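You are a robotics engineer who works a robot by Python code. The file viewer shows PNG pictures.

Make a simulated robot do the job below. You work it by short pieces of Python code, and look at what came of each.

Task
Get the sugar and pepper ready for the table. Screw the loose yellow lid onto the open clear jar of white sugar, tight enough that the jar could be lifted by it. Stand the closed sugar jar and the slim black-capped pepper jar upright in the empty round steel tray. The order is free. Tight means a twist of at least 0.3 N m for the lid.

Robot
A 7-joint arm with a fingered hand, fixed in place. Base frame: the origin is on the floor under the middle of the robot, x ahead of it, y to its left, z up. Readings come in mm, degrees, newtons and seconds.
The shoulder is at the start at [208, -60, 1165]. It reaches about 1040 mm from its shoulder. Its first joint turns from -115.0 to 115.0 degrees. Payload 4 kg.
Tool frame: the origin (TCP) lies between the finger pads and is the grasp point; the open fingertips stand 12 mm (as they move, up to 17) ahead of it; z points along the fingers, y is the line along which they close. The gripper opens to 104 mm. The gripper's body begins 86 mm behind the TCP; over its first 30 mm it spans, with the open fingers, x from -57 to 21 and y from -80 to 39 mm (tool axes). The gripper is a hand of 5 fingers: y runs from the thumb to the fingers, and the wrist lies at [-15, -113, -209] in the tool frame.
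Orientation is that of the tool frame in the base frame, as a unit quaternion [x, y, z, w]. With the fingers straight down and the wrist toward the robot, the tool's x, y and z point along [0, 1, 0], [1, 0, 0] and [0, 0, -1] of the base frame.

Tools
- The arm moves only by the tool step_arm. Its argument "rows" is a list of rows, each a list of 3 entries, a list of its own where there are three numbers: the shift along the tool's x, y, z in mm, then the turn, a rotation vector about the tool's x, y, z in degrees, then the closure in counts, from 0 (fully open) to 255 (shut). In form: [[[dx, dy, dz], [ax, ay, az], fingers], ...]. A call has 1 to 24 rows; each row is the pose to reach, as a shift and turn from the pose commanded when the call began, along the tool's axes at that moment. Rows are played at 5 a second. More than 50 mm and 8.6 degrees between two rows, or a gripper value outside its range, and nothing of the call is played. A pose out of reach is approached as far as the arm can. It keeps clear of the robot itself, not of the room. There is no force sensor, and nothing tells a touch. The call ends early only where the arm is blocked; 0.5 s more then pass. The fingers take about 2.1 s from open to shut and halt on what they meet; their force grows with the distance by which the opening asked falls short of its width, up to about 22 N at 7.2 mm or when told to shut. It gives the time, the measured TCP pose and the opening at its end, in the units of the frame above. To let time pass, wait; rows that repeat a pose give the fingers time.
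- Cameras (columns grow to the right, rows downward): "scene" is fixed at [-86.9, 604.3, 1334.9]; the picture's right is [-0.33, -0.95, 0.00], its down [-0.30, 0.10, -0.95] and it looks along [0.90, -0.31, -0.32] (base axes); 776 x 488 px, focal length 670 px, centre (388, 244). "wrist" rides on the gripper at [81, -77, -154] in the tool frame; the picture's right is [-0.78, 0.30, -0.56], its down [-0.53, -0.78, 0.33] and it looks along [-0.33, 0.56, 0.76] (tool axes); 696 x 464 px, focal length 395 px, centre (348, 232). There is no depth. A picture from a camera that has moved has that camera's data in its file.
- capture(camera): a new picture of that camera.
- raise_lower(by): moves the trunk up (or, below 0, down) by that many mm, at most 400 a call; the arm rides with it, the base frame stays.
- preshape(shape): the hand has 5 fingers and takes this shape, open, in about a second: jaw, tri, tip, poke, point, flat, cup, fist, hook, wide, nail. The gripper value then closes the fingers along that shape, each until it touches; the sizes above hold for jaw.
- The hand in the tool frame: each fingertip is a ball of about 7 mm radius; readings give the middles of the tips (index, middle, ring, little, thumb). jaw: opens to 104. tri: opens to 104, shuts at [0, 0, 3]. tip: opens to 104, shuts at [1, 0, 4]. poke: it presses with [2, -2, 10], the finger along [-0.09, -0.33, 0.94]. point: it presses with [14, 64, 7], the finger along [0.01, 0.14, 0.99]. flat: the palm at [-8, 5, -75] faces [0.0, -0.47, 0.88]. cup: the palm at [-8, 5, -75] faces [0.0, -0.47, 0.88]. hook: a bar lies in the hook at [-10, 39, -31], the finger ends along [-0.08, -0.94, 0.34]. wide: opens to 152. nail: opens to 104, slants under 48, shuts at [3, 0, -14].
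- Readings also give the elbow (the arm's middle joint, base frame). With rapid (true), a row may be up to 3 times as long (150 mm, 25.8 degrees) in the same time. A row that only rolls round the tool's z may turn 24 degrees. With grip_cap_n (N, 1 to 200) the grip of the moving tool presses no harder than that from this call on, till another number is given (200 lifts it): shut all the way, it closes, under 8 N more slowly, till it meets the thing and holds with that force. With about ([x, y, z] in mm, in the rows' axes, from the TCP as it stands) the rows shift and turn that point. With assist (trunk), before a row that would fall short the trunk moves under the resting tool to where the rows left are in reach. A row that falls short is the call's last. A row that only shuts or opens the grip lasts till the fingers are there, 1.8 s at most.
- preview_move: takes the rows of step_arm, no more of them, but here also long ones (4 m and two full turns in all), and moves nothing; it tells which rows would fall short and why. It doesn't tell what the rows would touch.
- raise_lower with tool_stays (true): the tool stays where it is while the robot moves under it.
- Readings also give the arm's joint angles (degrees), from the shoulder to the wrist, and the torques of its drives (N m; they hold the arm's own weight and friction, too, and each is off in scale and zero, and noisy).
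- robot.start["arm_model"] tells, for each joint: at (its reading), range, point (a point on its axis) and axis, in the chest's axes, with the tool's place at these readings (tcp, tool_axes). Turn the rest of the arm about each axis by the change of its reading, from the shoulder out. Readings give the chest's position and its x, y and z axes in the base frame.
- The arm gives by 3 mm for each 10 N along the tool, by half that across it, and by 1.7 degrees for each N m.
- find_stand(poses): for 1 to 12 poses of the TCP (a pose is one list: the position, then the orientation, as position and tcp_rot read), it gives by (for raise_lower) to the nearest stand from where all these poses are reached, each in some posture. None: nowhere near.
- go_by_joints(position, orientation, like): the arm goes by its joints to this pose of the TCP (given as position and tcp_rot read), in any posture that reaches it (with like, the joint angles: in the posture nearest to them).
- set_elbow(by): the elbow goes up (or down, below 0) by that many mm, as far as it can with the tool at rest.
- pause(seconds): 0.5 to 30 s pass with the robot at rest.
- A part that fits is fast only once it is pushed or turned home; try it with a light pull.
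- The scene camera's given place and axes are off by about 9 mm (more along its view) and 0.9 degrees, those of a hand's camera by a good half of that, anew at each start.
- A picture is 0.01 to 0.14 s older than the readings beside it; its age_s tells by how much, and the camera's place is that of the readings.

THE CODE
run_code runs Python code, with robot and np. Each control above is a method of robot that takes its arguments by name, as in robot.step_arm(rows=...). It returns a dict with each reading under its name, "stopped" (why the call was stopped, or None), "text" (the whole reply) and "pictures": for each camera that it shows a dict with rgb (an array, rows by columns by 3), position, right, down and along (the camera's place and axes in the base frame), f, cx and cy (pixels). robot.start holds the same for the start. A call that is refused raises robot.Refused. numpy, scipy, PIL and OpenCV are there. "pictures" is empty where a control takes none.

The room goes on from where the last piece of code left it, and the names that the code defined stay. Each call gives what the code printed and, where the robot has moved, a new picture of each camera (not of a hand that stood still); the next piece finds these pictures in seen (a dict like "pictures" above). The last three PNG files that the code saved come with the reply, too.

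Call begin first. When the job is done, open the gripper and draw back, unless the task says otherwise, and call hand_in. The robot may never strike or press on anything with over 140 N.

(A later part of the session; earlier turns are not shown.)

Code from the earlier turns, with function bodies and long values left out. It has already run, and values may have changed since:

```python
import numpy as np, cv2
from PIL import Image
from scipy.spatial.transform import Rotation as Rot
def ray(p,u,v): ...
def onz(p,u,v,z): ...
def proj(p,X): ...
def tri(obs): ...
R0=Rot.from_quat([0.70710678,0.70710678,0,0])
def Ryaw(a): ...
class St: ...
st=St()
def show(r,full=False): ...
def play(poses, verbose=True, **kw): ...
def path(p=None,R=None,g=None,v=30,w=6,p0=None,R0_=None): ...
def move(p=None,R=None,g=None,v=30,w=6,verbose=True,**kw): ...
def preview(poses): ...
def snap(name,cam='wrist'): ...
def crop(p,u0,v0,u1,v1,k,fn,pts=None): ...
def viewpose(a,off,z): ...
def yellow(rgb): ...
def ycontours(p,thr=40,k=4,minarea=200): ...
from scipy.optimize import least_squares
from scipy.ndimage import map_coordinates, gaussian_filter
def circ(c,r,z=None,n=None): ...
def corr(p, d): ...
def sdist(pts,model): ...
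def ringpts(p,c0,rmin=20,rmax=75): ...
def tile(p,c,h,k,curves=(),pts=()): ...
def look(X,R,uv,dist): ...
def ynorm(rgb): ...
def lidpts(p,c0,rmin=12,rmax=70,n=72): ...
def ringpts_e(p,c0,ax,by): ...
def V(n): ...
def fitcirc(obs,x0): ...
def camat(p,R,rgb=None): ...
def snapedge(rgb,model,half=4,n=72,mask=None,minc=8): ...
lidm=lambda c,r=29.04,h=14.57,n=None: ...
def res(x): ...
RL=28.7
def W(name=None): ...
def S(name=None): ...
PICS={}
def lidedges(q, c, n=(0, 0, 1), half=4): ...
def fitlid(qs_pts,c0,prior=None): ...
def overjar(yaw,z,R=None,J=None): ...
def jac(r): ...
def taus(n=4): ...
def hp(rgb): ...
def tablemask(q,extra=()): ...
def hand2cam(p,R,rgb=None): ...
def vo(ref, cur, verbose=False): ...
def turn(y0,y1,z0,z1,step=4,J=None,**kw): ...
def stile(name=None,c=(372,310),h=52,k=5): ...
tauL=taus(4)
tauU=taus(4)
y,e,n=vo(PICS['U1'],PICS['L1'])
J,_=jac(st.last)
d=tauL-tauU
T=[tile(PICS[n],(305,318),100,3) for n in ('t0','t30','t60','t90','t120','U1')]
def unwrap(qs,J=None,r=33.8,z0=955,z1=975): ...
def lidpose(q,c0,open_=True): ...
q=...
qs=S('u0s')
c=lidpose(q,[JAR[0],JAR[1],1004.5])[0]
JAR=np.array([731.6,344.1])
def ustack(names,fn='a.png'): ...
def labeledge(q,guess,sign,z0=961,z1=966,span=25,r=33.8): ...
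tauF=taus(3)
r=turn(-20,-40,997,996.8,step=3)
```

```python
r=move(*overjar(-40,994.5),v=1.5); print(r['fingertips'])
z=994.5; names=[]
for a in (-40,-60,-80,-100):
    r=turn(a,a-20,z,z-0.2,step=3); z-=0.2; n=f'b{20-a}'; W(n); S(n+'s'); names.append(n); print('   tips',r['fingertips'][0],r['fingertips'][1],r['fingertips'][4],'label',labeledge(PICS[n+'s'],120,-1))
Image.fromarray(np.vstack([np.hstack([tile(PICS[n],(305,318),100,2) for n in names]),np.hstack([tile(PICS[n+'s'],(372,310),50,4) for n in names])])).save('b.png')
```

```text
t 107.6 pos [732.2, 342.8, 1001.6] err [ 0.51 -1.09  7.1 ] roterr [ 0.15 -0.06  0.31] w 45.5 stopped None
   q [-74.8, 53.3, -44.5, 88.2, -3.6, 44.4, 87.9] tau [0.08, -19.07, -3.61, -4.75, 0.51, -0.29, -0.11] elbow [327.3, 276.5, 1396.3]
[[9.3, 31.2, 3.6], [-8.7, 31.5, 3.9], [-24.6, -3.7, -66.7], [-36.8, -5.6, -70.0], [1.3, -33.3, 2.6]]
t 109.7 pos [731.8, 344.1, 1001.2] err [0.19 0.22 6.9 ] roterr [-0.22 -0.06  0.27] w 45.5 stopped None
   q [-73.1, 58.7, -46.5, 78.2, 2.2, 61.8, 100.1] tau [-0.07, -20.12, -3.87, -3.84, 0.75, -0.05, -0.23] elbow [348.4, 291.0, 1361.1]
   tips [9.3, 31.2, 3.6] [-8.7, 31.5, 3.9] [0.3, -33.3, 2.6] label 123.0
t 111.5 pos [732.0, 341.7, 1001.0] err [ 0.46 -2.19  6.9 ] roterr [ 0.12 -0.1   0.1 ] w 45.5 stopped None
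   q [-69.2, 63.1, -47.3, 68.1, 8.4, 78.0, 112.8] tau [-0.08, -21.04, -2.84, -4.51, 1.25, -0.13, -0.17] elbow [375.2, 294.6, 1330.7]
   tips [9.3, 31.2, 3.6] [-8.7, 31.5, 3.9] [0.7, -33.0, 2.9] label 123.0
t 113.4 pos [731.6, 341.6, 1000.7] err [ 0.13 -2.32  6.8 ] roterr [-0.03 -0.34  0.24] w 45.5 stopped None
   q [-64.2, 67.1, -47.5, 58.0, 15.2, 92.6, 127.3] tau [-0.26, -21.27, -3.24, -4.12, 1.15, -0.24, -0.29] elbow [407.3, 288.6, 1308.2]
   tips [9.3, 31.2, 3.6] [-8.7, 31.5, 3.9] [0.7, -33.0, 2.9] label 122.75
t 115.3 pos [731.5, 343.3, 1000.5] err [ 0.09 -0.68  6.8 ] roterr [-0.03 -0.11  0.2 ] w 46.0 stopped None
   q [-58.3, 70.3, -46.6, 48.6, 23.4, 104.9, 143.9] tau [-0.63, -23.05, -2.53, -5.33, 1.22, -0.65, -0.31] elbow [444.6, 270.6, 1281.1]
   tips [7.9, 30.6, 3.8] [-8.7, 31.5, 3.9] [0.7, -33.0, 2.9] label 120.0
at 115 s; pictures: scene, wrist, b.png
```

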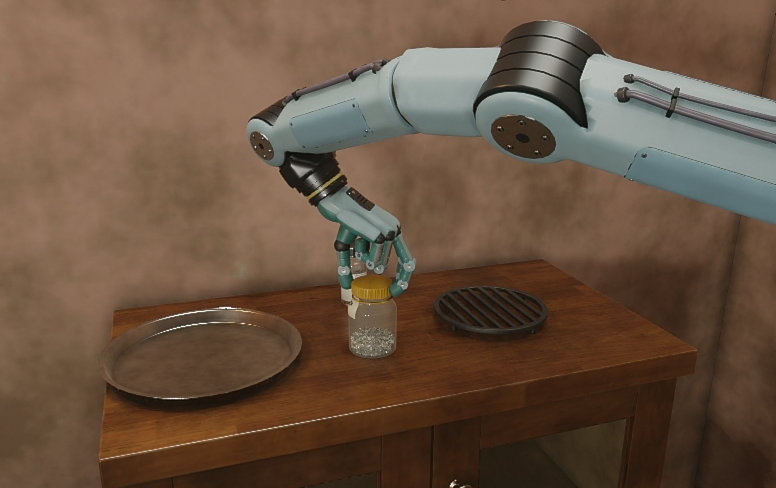

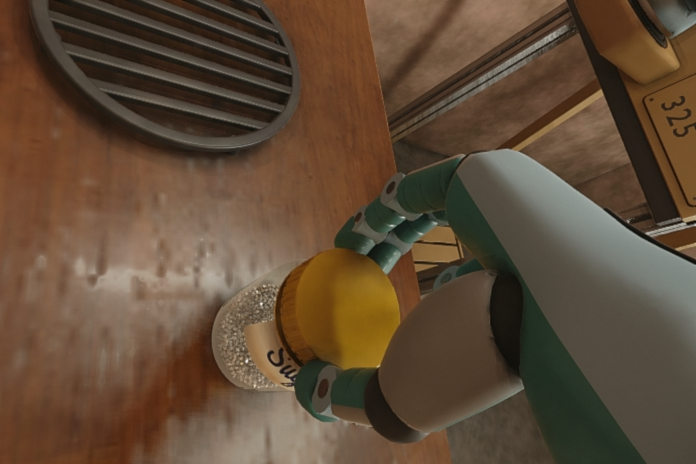

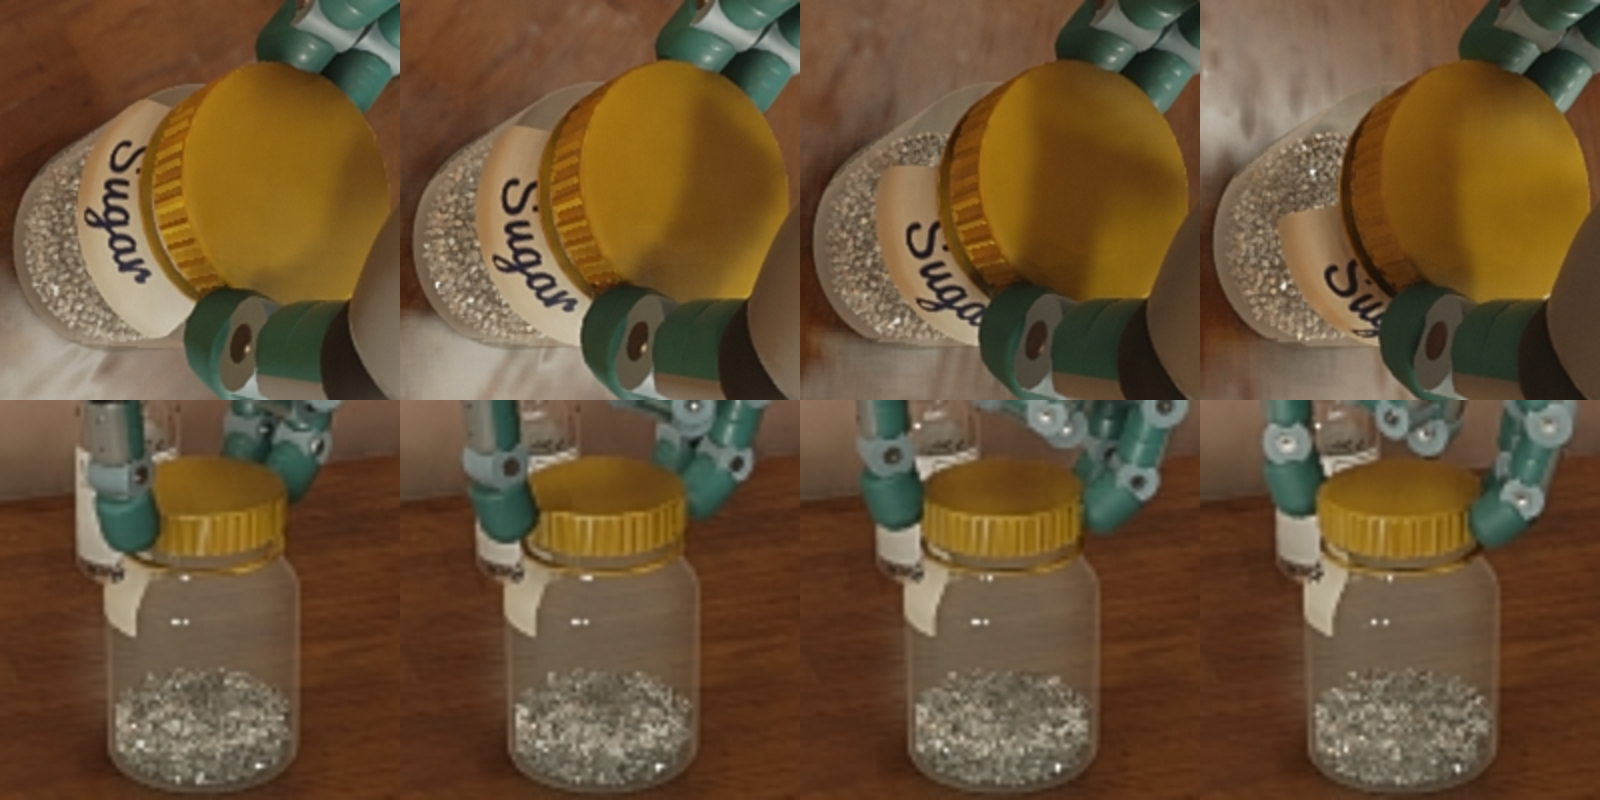

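```python
REF={};TAUREF={}
def release(yaw,zfree):
    move(*overjar(yaw,zfree),v=2,verbose=False); play([(st.p,st.R,55)],verbose=False)
def swingback(y0,y1,z,refs=True):
    for a in range(y0,y1+1,20):
        if a!=y0: turn(a-20,a,z,z,step=7,verbose=False)
        if refs: REF[a]=W(); TAUREF[a]=taus(2)
SIG=np.array([.3,.4,.2,.2,.08,.06,.04])
def wrench(d,r):
    J,_=jac(r); pri=np.diag(1/np.array([3,3,100,.15,.15,2.]))
    A=np.vstack([J.T/SIG[:,None],pri]); b=np.r_[-d/SIG,np.zeros(6)]
    return np.linalg.lstsq(A,b,rcond=None)[0]
release(-120,1002); swingback(-120,0,1002.3)
r=play([(st.p,st.R,255)],grip_cap_n=200); print(r['fingertips'])
r=move(*overjar(0,993.3),v=1.5)
z=993.3; names=[]
for a in range(0,-120,-20):
    r=turn(a,a-20,z,z-0.25,step=3,verbose=False); z-=0.25; n=f'c{20-a}'; W(n); S(n+'s'); names.append(n)
    print(a-20,'err',np.array(r['position'])-st.p,'w',r['gripper_width'],'label',labeledge(PICS[n+'s'],115,-1),'wr',wrench(np.array(r['joint torques'])-TAUREF[a-20],r))
for n in names: print(n,vo(REF[-int(n[1:])],PICS[n])[0])
Image.fromarray(np.vstack([np.hstack([tile(PICS[n],(305,318),75,2) for n in names]),np.hstack([tile(PICS[n+'s'],(372,310),50,3) for n in names])])).save('b.png')
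```

```text
t 135.0 pos [733.3, 342.1, 1001.3] err [ 1.5 -1.9 -1. ] roterr [0.08 0.08 0.16] w 48.0 stopped None
   q [-67.7, 42.9, -34.2, 102.3, -14.6, 13.6, 60.2] tau [-0.41, -24.67, -5.43, -8.73, 0.05, -0.71, -0.1] elbow [349.1, 222.3, 1453.7]
[[9.6, 31.9, 3.9], [-9.0, 30.6, 3.7], [-25.1, -6.8, -59.9], [-36.0, -7.3, -63.7], [0.1, -33.7, 2.1]]
t 136.7 pos [733.1, 342.9, 999.7] err [ 1.3 -1.1  6.4] roterr [ 0.16 -0.16  0.08] w 45.3 stopped None
   q [-67.8, 43.2, -34.3, 102.2, -14.5, 13.1, 60.3] tau [-0.28, -16.1, -2.86, -3.96, 0.2, -0.11, -0.2] elbow [346.3, 221.1, 1452.7]
-20 err [ 1.15 -0.84  6.45] w 44.7 label 116.75 wr [-0.4  -0.22 12.94 -0.18 -0.02 -0.  ]
-40 err [ 1.81 -1.19  6.4 ] w 45.4 label 116.0 wr [-2.73 -0.76 14.45 -0.07 -0.11  0.09]
-60 err [ 1.59 -1.48  6.35] w 45.4 label 113.0 wr [-1.87 -1.04 13.51  0.01 -0.23  0.22]
-80 err [ 0.36 -0.49  7.  ] w 45.8 label 112.5 wr [-1.03 -0.26 14.18 -0.05 -0.15  0.14]
-100 err [ 0.53 -0.52  6.95] w 45.4 label 109.25 wr [-1.33 -0.74 15.87  0.16  0.01  0.09]
-120 err [ 0.39 -0.88  7.4 ] w 45.4 label 105.25 wr [-1.32  0.66 13.03 -0.08 -0.02  0.11]
c20 [ 0.27  0.71  6.93  0.32 -0.56  0.11]
c40 [ 1.15  0.45  6.94  0.29 -0.64  0.56]
c60 [ 1.28 -0.6   6.59  0.07 -0.08  0.56]
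c80 [ 0.68  0.1   7.06 -0.06 -0.63  0.12]
c100 [ 0.53 -0.59  6.71 -0.09  0.13  0.56]
c120 [ 0.12 -0.03  6.89  0.04 -0.32  0.2 ]
at 148 s; pictures: scene, wrist, b.png
```

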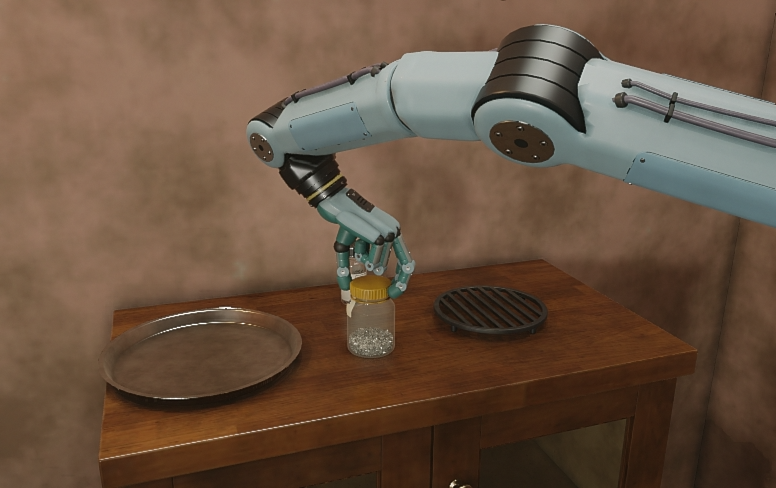

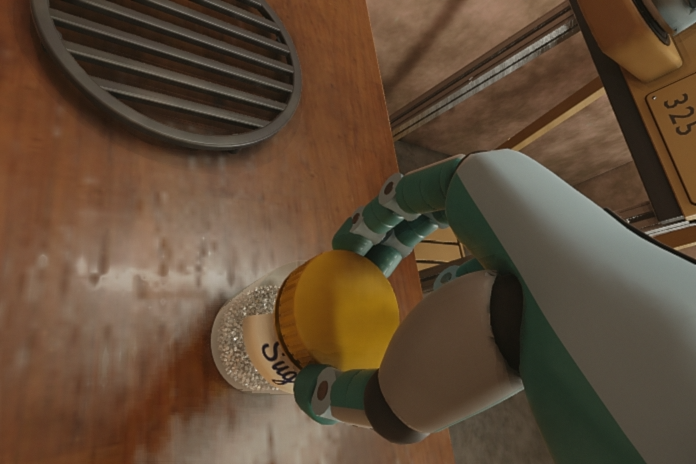

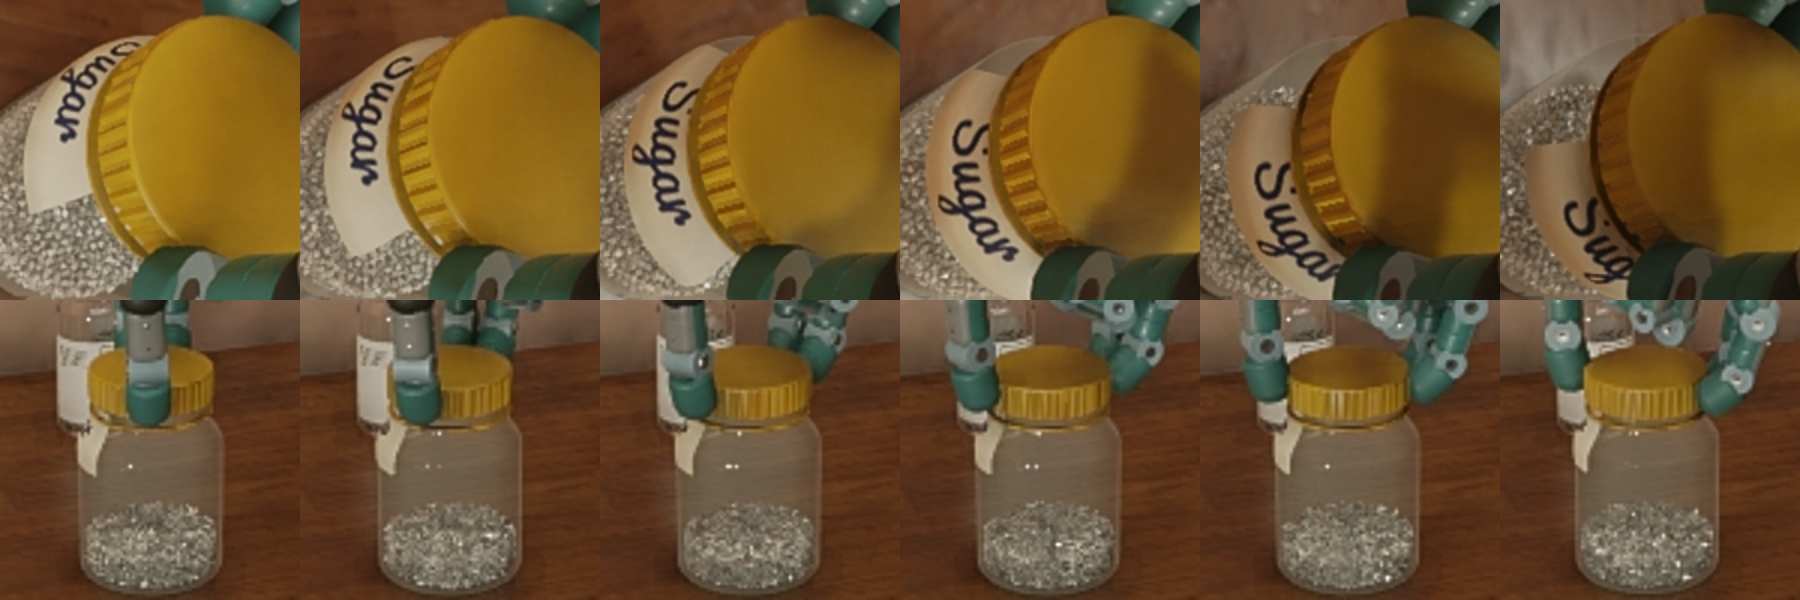

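```python
def topedge(q,c,half=4):
    m=proj(q,circ(c,RL-0.3)); pts=snapedge(q['rgb'],m,half=half,n=120,minc=3); uc=proj(q,c); keep=[]
    rgb=q['rgb'].astype(float)
    for p in pts:
        d=(p-uc)/np.linalg.norm(p-uc); o=rgb[int(p[1]+4*d[1]),int(p[0]+4*d[0])]
        if o[1]>o[0]-3 or p[0]<uc[0]-15 or (p[1]>315 and p[0]>368): continue
        keep.append(p)
    return np.array(keep)
def lidmulti(qs,c0):
    c=np.r_[c0,RL-0.3]
    for half in (7,3):
        P=[topedge(q,c[:3],half) for q in qs]
        f=lambda y: np.concatenate([sdist(p,proj(q,circ(y[:3],y[3]))) for q,p in zip(qs,P)]+[[(y[3]-28.4)/0.05]])
        so=least_squares(f,c,loss='soft_l1',f_scale=0.4); c=so.x
    return c,np.sqrt(np.mean(so.fun**2))
release(-120,1000.5); swingback(-120,0,1001)
c,e=lidmulti(list(REF.values()),[732,346,1002]); print(c,e)
for a,q in REF.items():
    p=topedge(q,c[:3],3); so=least_squares(lambda y:sdist(p,proj(q,circ(y,c[3],c[2]))),c[:2],loss='soft_l1',f_scale=.4); print(a,so.x,len(p))
# lid centre in the hand under the full grip (camera assumed at its commanded pose)
for n in ('a0','a1','c20','c60','c100'):
    q=PICS[n]; p_,R_=q['cmd']; cc=p_+R_.apply([0,-1,-2]); p=topedge(q,cc,6)
    so=least_squares(lambda y:np.r_[sdist(p,proj(q,circ(p_+R_.apply(y),28.4))),(y[2]+2)/0.7],[0,-1,-2],loss='soft_l1',f_scale=.4); print(n,so.x,len(p))
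qs=S('x'); q=REF[0]
Image.fromarray(np.hstack([tile(q,(305,318),100,4,[proj(q,circ(c[:3],c[3]))[::2],proj(q,circ(c[:2],33.5,903.5))[::2]]),tile(qs,(372,315),50,8,[proj(qs,circ(c[:3],c[3]))[::3],proj(qs,circ(c[:2],33.5,903.5))[::3]])])).save('b.png')
```

```text
[ 733.25  347.34 1003.1    28.7 ] 0.9059983905264748
-120 [734.67 347.24] 44
-100 [733.41 347.21] 44
-80 [732.85 347.46] 47
-60 [733.05 347.69] 47
-40 [733.2  346.93] 49
-20 [733.43 347.03] 49
0 [733.03 346.74] 46
a0 [-0.93 -0.56 -2.  ] 14
a1 [-1.31 -0.67 -2.  ] 13
c20 [-2.37 -1.38 -2.  ] 13
c60 [-2.94  1.27  0.09] 18
c100 [-3.43  1.15 -0.18] 20
at 167 s; pictures: scene, wrist, b.png
```

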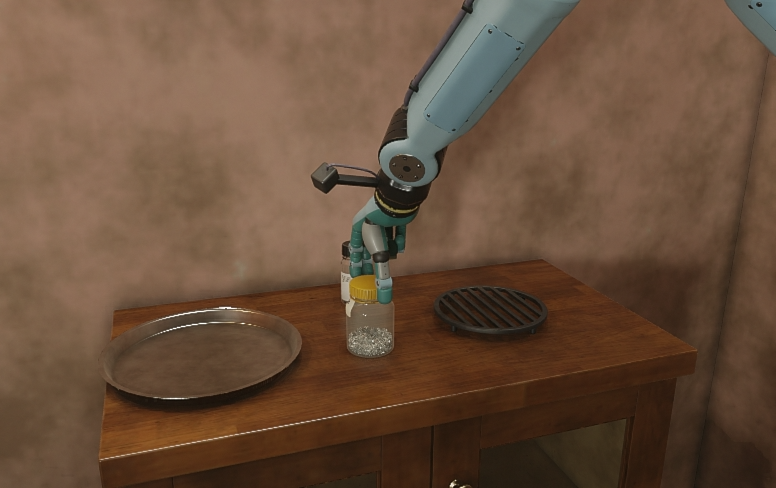

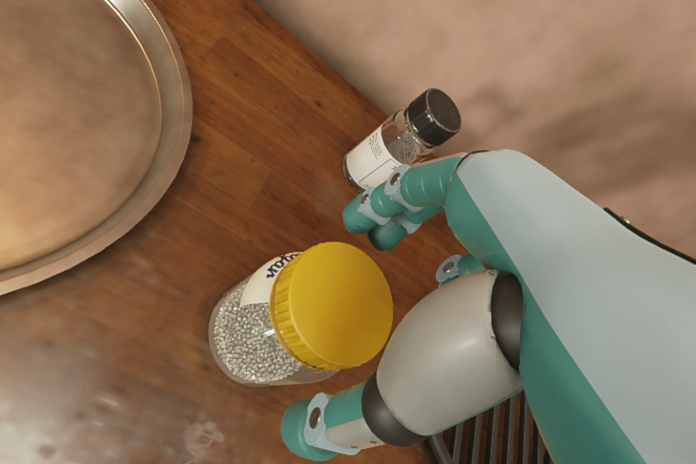

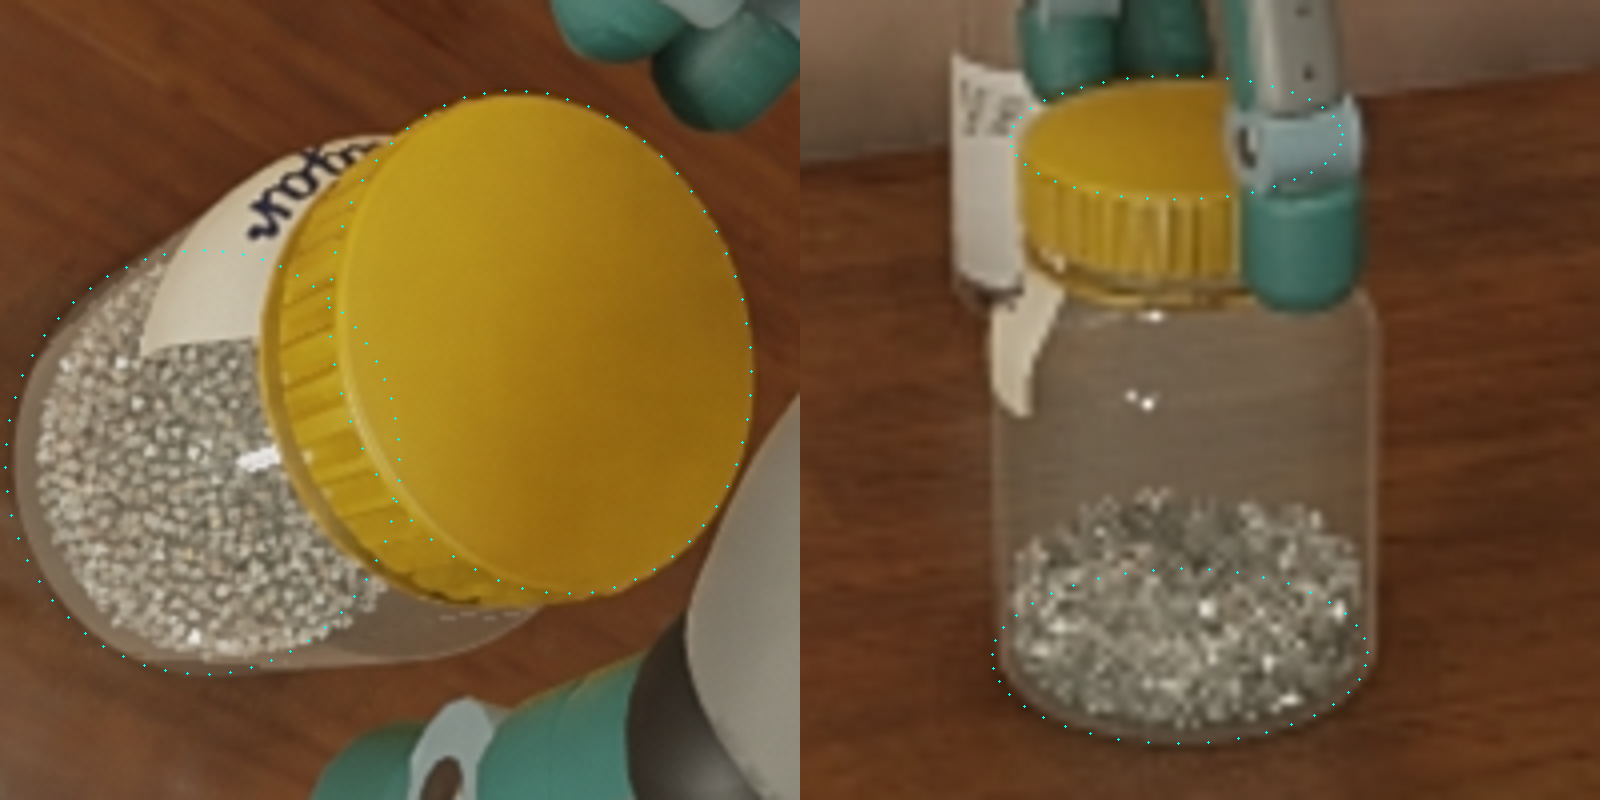

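```python
JAR=np.array([733.1,346.9]); LT=np.array([-0.6,-0.9,-1.5])
def labelw(q,yaw,guess_right):
    # right or left label edge from the wrist picture, whichever faces the camera; returns the right edge's angle
    p_,R_=q['cmd']; view=np.degrees(np.arctan2(*(q['position'][:2]-JAR)[::-1]))
    dr=(guess_right-view+180)%360-180; dl=(guess_right-120-view+180)%360-180
    if -50<dr<35: return labeledge(q,guess_right-8,-1,span=18)
    if -45<dl<45: return labeledge(q,guess_right-128,1,span=18)+120
    return np.nan
r=move(*overjar(0,1001),verbose=False); qf=W()
r=play([(st.p,st.R,255)],grip_cap_n=200); print(r['fingertips'])
r=move(*overjar(0,991),v=1.5); q=W('e0'); lab=labelw(q,0,110); print('label',lab)
z=991; names=[]
for a in range(0,-120,-20):
    r=turn(a,a-20,z,z-0.25,step=3,verbose=False); z-=0.25; n=f'e{20-a}'; q=W(n); S(n+'s'); names.append(n)
    l2=labelw(q,a-20,lab)
    print(a-20,'err',np.array(r['position'])-st.p,'w',r['gripper_width'],'label',l2,labeledge(PICS[n+'s'],105,-1),'wr',wrench(np.array(r['joint torques'])-TAUREF[a-20],r))
    if not np.isnan(l2):
        if lab-l2>12: lab=l2; break
        lab=l2
for n in names: print(n,vo(REF[-int(n[1:])],PICS[n])[0])
Image.fromarray(np.vstack([np.hstack([tile(PICS[n],(290,318),75,2) for n in names]),np.hstack([tile(PICS[n+'s'],(372,310),50,3) for n in names])])).save('b.png')
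```

```text
t 169.8 pos [732.2, 346.4, 1000.4] err [-1.8 -1.1 -0.6] roterr [0.16 0.16 0.  ] w 45.9 stopped None
   q [-68.0, 43.2, -34.4, 101.5, -13.7, 14.1, 59.7] tau [-0.05, -24.89, -5.89, -8.86, -0.04, -0.5, -0.19] elbow [347.8, 223.3, 1449.7]
[[8.2, 30.9, 3.9], [-9.8, 31.1, 4.4], [-25.1, -7.4, -61.8], [-35.7, -7.9, -67.5], [-0.5, -33.7, 3.3]]
t 171.5 pos [733.6, 345.5, 999.4] err [-0.4 -2.   8.4] roterr [ 0.24 -0.24 -0.16] w 46.0 stopped None
   q [-68.1, 43.6, -34.6, 101.5, -13.6, 13.7, 59.8] tau [-0.76, -15.48, -2.04, -3.83, 0.08, 0.26, -0.34] elbow [346.8, 224.9, 1446.3]
label 114.0
-20 err [-0.25 -1.66  8.45] w 45.6 label 112.5 114.0 wr [-0.04 -1.44 13.3   0.03 -0.02  0.13]
-40 err [ 0.62 -0.38  7.7 ] w 45.6 label 93.5 96.25 wr [-1.38 -0.25 17.05 -0.04 -0.08  0.18]
e20 [ 1.36 -0.06  7.73  0.24 -0.38  0.39]
e40 [ 1.67  0.59  8.68  0.57 -0.15  0.27]
at 175 s; pictures: scene, wrist, b.png
```

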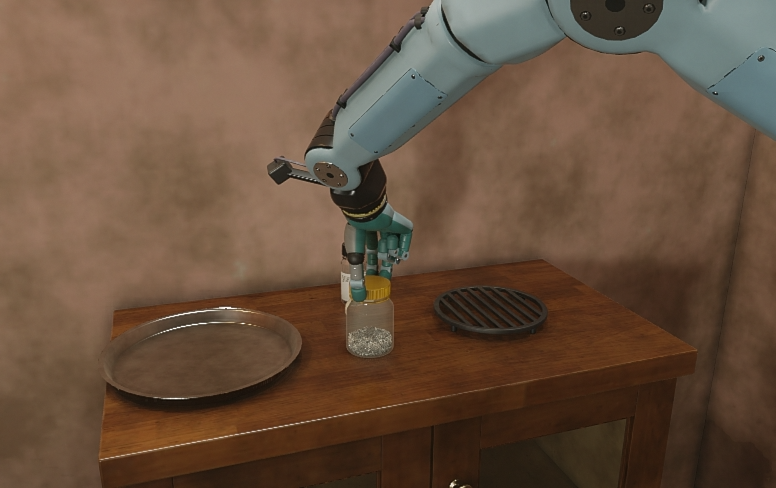

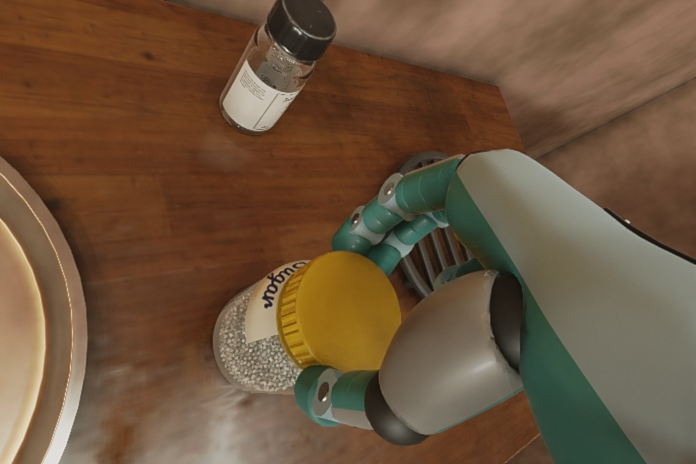

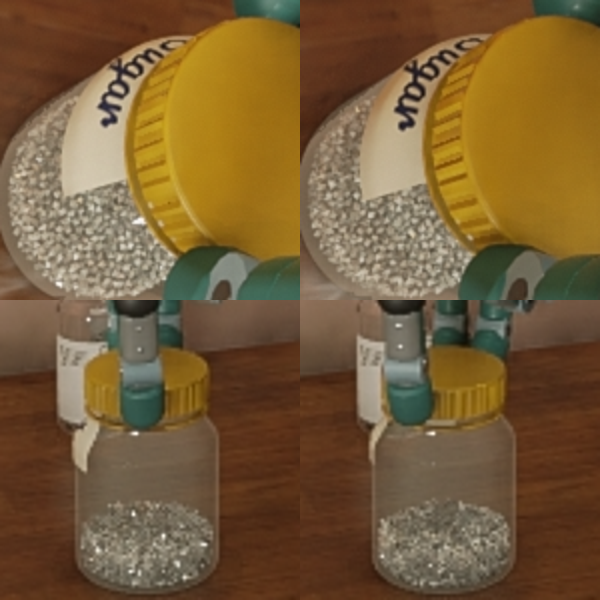

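```python
def toolunwrap(q,r,zt0,zt1,a0=-80,a1=60):
    # unwrap a cylinder fixed in the tool frame (about the lid's centre)
    cam=hand2cam(np.zeros(3),R0,q['rgb']); c=R0.apply(LT)
    a=np.radians(np.arange(a0,a1,0.25)+135); zz=np.arange(zt0,zt1,0.25)
    P=np.stack([c[0]+r*np.cos(a)[None]+0*zz[:,None],c[1]+r*np.sin(a)[None]+0*zz[:,None],-zz[:,None]+0*a[None]],-1)
    uv=proj(cam,P); return np.stack([map_coordinates(q['rgb'][...,i].astype(float),[uv[...,1]-.5,uv[...,0]-.5],order=1) for i in range(3)],-1).clip(0,255).astype(np.uint8)
def strips(names,fn='a.png'):
    rows=[]
    for n in names:
        a=np.hstack([toolunwrap(PICS[n],28.7,-4,14,-60,40),toolunwrap(PICS[n],33.8,24,42,-60,40)]); a=np.array(Image.fromarray(a).resize((1600,144),Image.BICUBIC))
        for d in range(0,1600,80): a[-8:,d]=(255,0,0)
        cv2.putText(a,n,(2,14),0,0.5,(255,255,255),1); rows.append(a)
    Image.fromarray(np.vstack(rows)).save(fn)
def tref(yaw):
    ks=sorted(TAUREF); return np.array([np.interp(yaw,ks,[TAUREF[k][i] for k in ks]) for i in range(7)])
def rep(tag,yaw):
    r=st.last; tau=(np.array(r['joint torques'])+2*taus(2))/3; Rm=Rot.from_quat(r['tcp_rot'])
    print(tag,'z',r['position'][2],'err',np.array(r['position'])-st.p,'rot',(Rm*st.R.inv()).as_rotvec(degrees=True),'w',r['gripper_width'],'wr',wrench(tau-tref(yaw),r),'tips',r['fingertips'][0],r['fingertips'][4])
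    W(tag); S(tag+'s'); return r['position'][2]
names=['e40']; yaw=-40
for z in (987,984):
    move(*overjar(yaw,z),v=1,verbose=False); za=rep(f'p{z}',yaw); names.append(f'p{z}')
    if za<995.5: break
    turn(yaw,yaw-10,z,z,step=2,verbose=False); yaw-=10; za=rep(f'q{z}',yaw); names.append(f'q{z}')
    if za<995.5: break
strips(names)
Image.fromarray(np.hstack([tile(PICS[n+'s'],(372,310),50,3) for n in names])).save('b.png')
```

```text
p987 z 996.8 err [ 0.02 -0.58  9.8 ] rot [ 0.25 -0.26  0.16] w 45.4 wr [-0.2   0.69 20.9  -0.09  0.04  0.02] tips [9.0, 29.2, 3.9] [-0.4, -34.3, 2.9]
q987 z 996.6 err [-0.14 -0.8   9.6 ] rot [-0.06 -0.51  0.35] w 45.1 wr [ 0.65 -0.2  20.12 -0.03  0.01  0.19] tips [9.0, 29.2, 3.9] [-3.0, -35.4, 2.3]
p984 z 997.4 err [ 0.96 -0.8  13.4 ] rot [ 0.05 -0.47  0.24] w 45.3 wr [ 0.79  1.78 25.77 -0.13  0.06  0.09] tips [9.0, 29.2, 3.9] [-3.0, -35.4, 2.3]
q984 z 997.0 err [ 1.43 -1.02 13.  ] rot [-0.13 -0.39  0.49] w 45.3 wr [ 0.68  0.08 22.8  -0.19 -0.    0.12] tips [8.9, 28.5, 4.5] [-4.7, -35.5, 1.2]
at 184 s; pictures: scene, wrist, a.png, b.png
```

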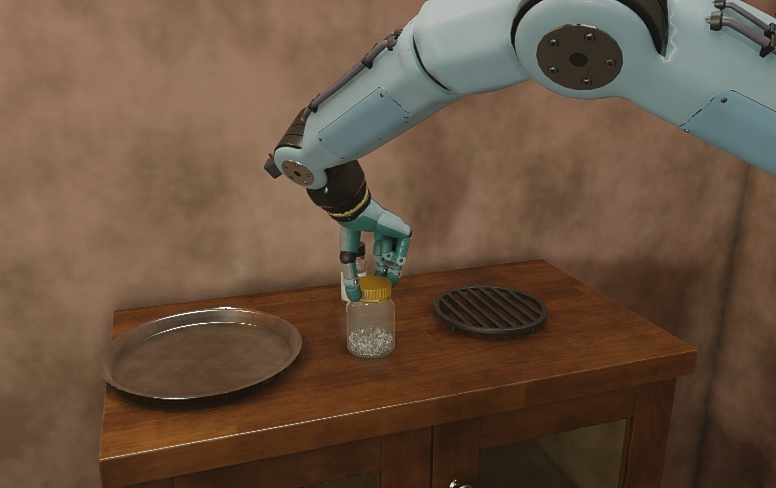

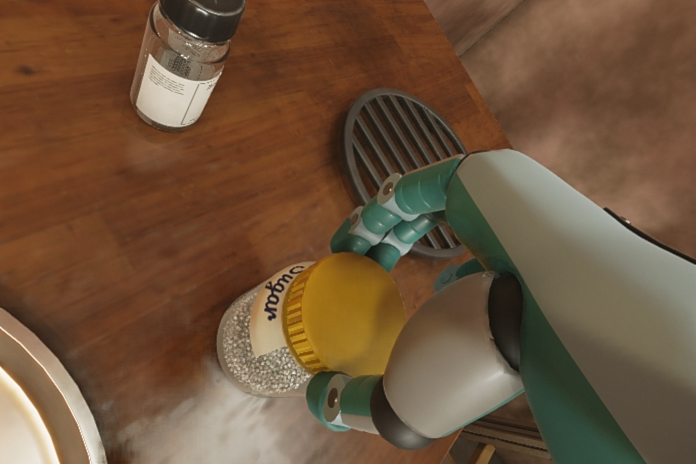

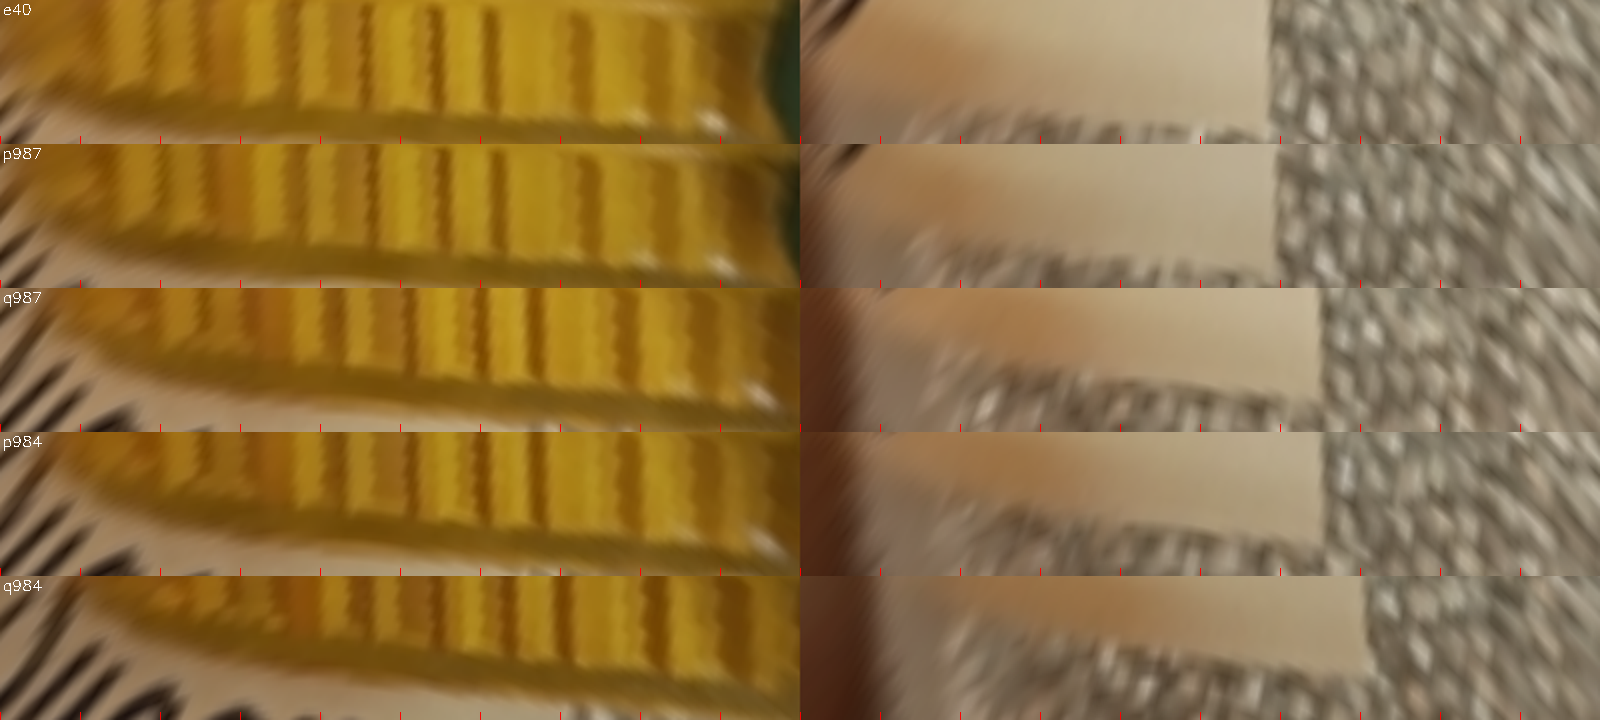

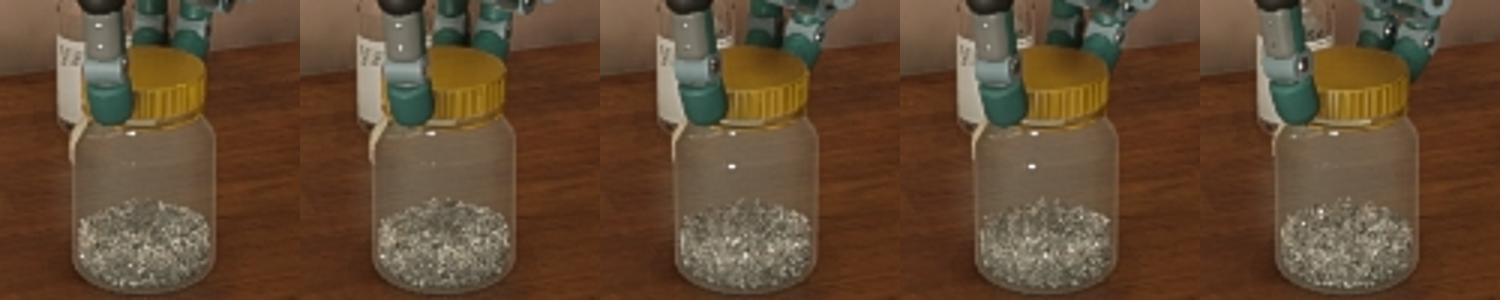

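```python
tA=taus(8); qA=W('tw0'); print(tA)
res_=[]
for k,(y0,y1) in enumerate([(-60,-58),(-58,-56),(-56,-54)]):
    r=turn(y0,y1,984,984,step=1,verbose=False); tB=taus(8); qB=W(f'tw{k+1}'); d=tA-tB
    print(y1,'dtau',d,'dwrench',wrench(d,r),'vo(A-B)',-vo(qA,qB)[0],'tips',r['fingertips'][0],r['fingertips'][4],'z',r['position'][2])
strips(['tw0','tw1','tw2','tw3'])
```

```text
[ -0.61 -15.74  -0.06  -1.54   2.     0.03  -0.21]
-58 dtau [-0.04 -0.53 -0.2   0.03  0.05  0.09  0.09] dwrench [ 0.34  0.09 -0.68 -0.05  0.01  0.09] vo(A-B) [ 0.13  0.28  0.19 -0.1   0.31  0.22] tips [8.8, 28.6, 3.6] [-3.1, -34.9, 2.4] z 996.8
-56 dtau [ 0.18 -0.43 -0.32  0.3   0.17  0.2   0.11] dwrench [ 0.45  0.48 -0.58 -0.12 -0.05  0.15] vo(A-B) [ 0.23  0.56  0.12 -0.04 -0.01  0.41] tips [8.8, 28.6, 3.6] [-2.7, -35.7, 3.0] z 996.8
-54 dtau [ 0.36 -0.11 -0.33  1.12  0.18  0.55  0.12] dwrench [ 1.39  1.6  -0.3  -0.14 -0.04  0.21] vo(A-B) [0.22 0.71 0.15 0.17 0.08 0.57] tips [8.8, 28.6, 3.6] [-1.7, -34.8, 1.6] z 996.8
at 203 s; pictures: scene, wrist, a.png
```

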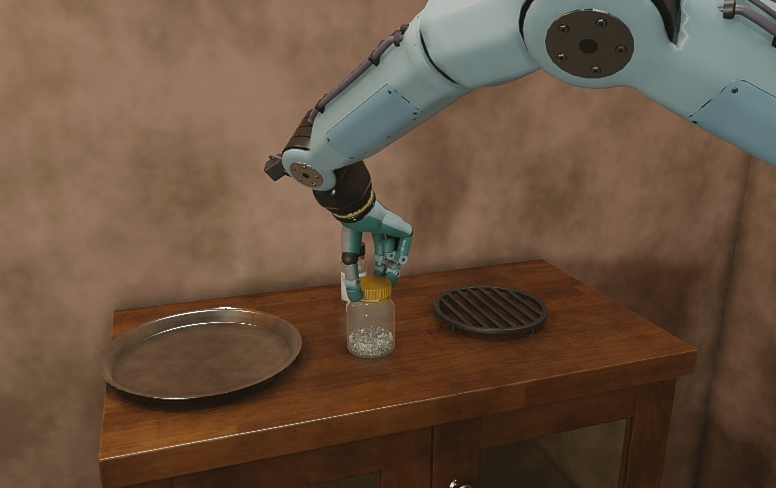

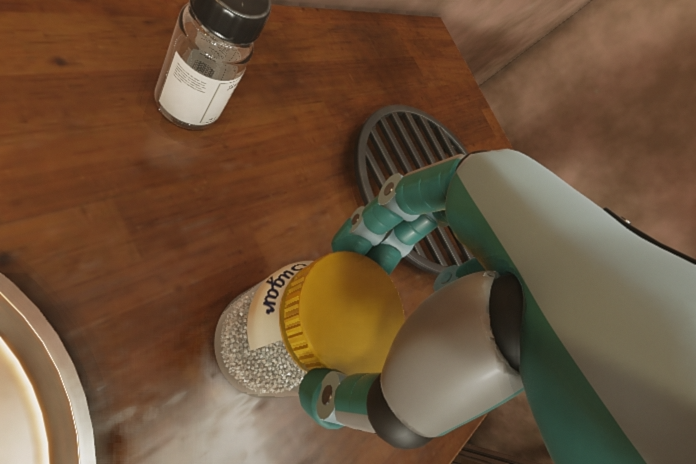

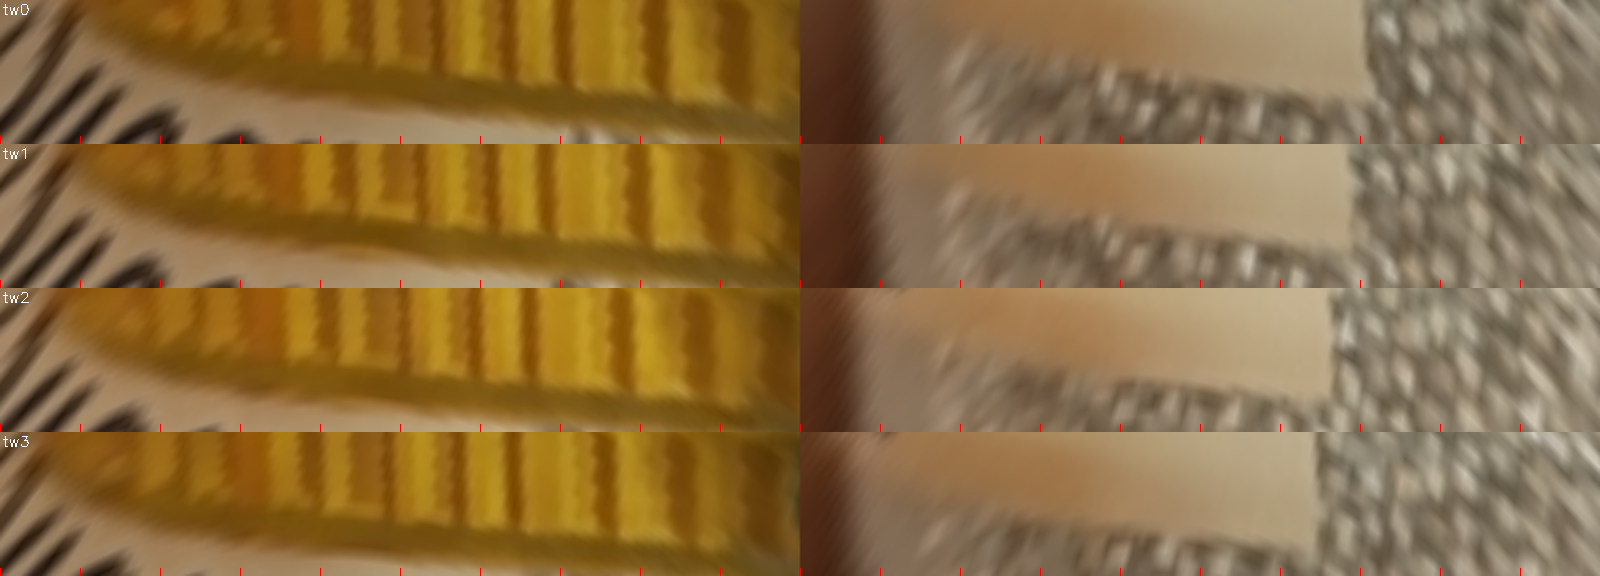

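```python
r=turn(-54,-53,984,990,step=0.25,verbose=False)
release(-53,1000.5); r=play([(st.p,st.R,30)],verbose=False)
move(*overjar(-60,1015),v=6,verbose=False)
r=robot.preshape(shape='jaw'); st.last=r; st.g=0; print(r['fingertips'])
r=play([(st.p,st.R,40)],verbose=False); print(r['fingertips'])
move(*overjar(-80,1006),v=6,verbose=False)
qs_=[]
for a in (-80,-60,-40,-20,0):
    if a!=-80: turn(a-20,a,1006,1006,step=7,verbose=False)
    qs_.append(W(f'j{-a}'))
c,e=lidmulti(qs_,[733,345,1002]); print(c,e)
for q in qs_:
    p=topedge(q,c[:3],3); so=least_squares(lambda y:sdist(p,proj(q,circ(y,c[3],c[2]))),c[:2],loss='soft_l1',f_scale=.4); print(so.x,len(p))
qs=S('x'); q=qs_[-1]
Image.fromarray(np.hstack([tile(q,(305,318),100,4,[proj(q,circ(c[:3],c[3]))[::2],proj(q,circ(c[:2],33.5,903.5))[::2]]),tile(qs,(372,315),50,8,[proj(qs,circ(c[:3],c[3]))[::3],proj(qs,circ(c[:2],33.5,903.5))[::3]])])).save('b.png')
```

```text
[[6.2, 57.5, 2.8], [-11.1, 58.9, 3.8], [-28.6, 50.0, 3.1], [-43.3, 45.8, -13.8], [0.1, -60.0, 1.8]]
[[6.6, 50.9, 4.2], [-11.3, 50.5, 4.3], [-28.1, 52.2, -0.2], [-43.3, 51.9, -16.2], [-0.9, -51.8, 3.3]]
[ 730.68  349.2  1002.64   28.46] 0.7351389485837657
[731.2  349.72] 42
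[730.71 349.86] 41
[729.96 348.82] 45
[730.8  348.43] 48
[730.73 349.02] 47
at 218 s; pictures: scene, wrist, b.png
```

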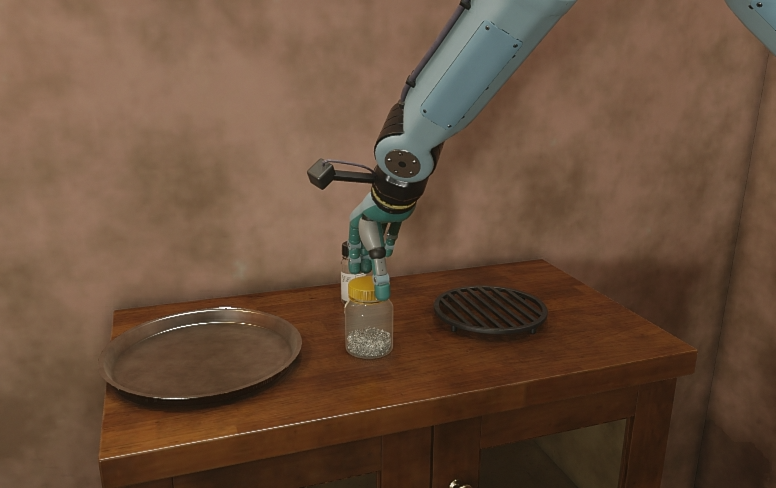

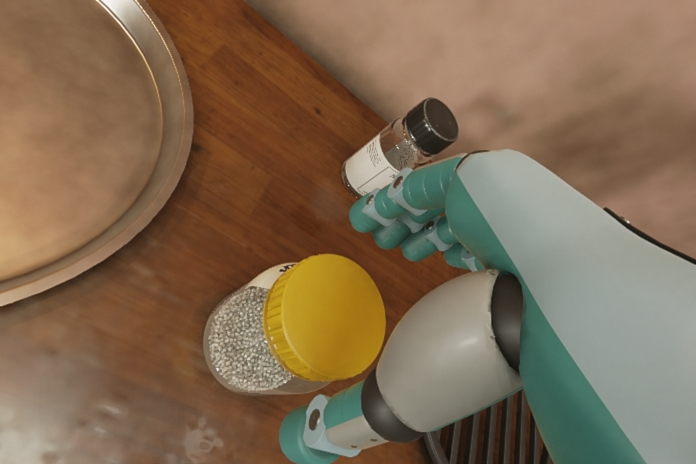

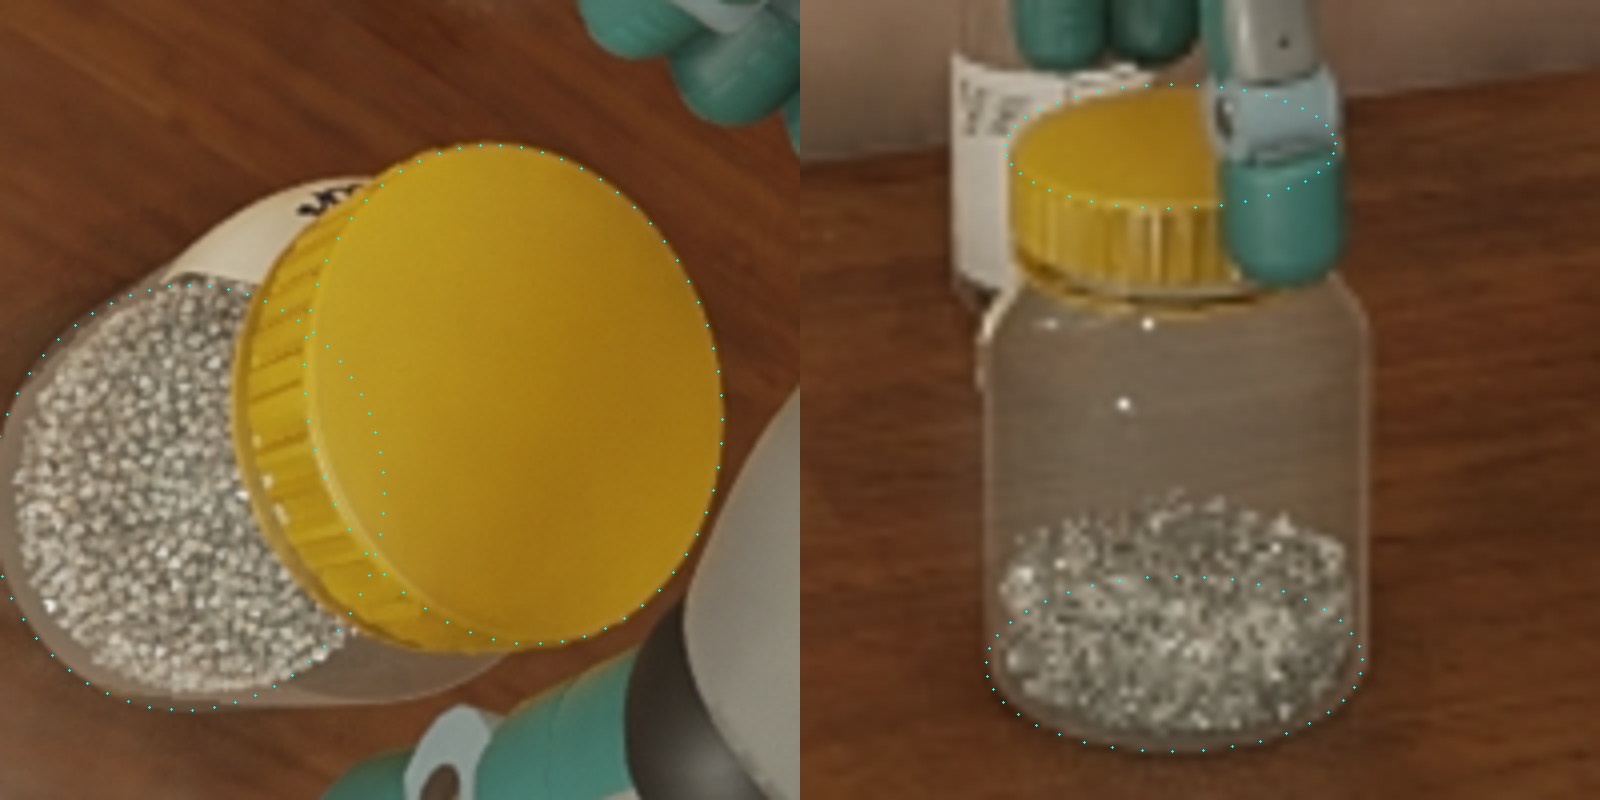

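```python
JAR=np.array([730.7,349.1]); LT=np.array([-6.,-1.,-1.5])
move(*overjar(0,1003),verbose=False)
TAUREF={};REF={}
for a in range(-10,-111,-10):
    turn(a+10,a,1003,1003,step=3,verbose=False)
    if a<=-30: TAUREF[a]=taus(4); REF[a]=W()
for k,v in TAUREF.items(): print(k,v)
turn(-110,-25,1003,1003,step=7,verbose=False); turn(-25,-30,1003,1001.5,step=3,verbose=False)
r=play([(st.p,st.R,85)],verbose=False)
r=play([(st.p,st.R,255)],grip_cap_n=200); print(r['fingertips']); rep('k0',-30); print(st.last['fingertips'])
Image.fromarray(np.hstack([tile(PICS['k0'],(335,318),130,3),tile(PICS['k0s'],(372,300),65,6)])).save('b.png')
```

```text
-30 [ -0.11 -26.4   -7.61  -7.26  -0.39  -0.21  -0.16]
-40 [ -0.17 -26.94  -7.93  -7.44  -0.48  -0.15  -0.14]
-50 [ -0.07 -28.02  -8.25  -7.31  -0.61  -0.02  -0.14]
-60 [ -0.23 -28.79  -8.1   -7.28  -0.64   0.07  -0.15]
-70 [ -0.27 -29.46  -8.09  -6.94  -0.72   0.16  -0.19]
-80 [ -0.1  -30.45  -8.01  -7.    -0.72   0.26  -0.15]
-90 [ -0.03 -31.19  -7.57  -6.79  -0.67   0.36  -0.15]
-100 [ -0.09 -31.64  -7.23  -6.81  -0.59   0.48  -0.15]
-110 [ -0.13 -32.26  -6.73  -6.76  -0.54   0.52  -0.18]
t 259.0 pos [734.0, 352.5, 1002.2] err [-0.57 -1.3   0.7 ] roterr [0.   0.   0.26] w 46.1 stopped None
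   q [-75.9, 52.5, -45.2, 90.4, -2.9, 37.7, 79.3] tau [-0.2, -26.97, -8.38, -8.09, -0.48, -0.15, -0.15] elbow [324.9, 276.4, 1401.5]
[[6.0, 29.4, 4.5], [-11.7, 32.6, 4.1], [-28.0, 24.7, -0.7], [-42.7, 39.3, -12.0], [1.8, -33.6, 3.1]]
k0 z 1002.2 err [-0.57 -1.3   0.7 ] rot [0.   0.   0.26] w 46.1 wr [ 0.17 -0.46 -1.34  0.06 -0.01  0.06] tips [6.0, 29.4, 4.5] [1.8, -33.6, 3.1]
[[6.0, 29.4, 4.5], [-12.2, 31.1, 3.6], [-28.0, 24.7, -0.7], [-43.6, 40.3, -11.7], [1.8, -33.6, 3.1]]
at 260 s; pictures: scene, wrist, b.png
```

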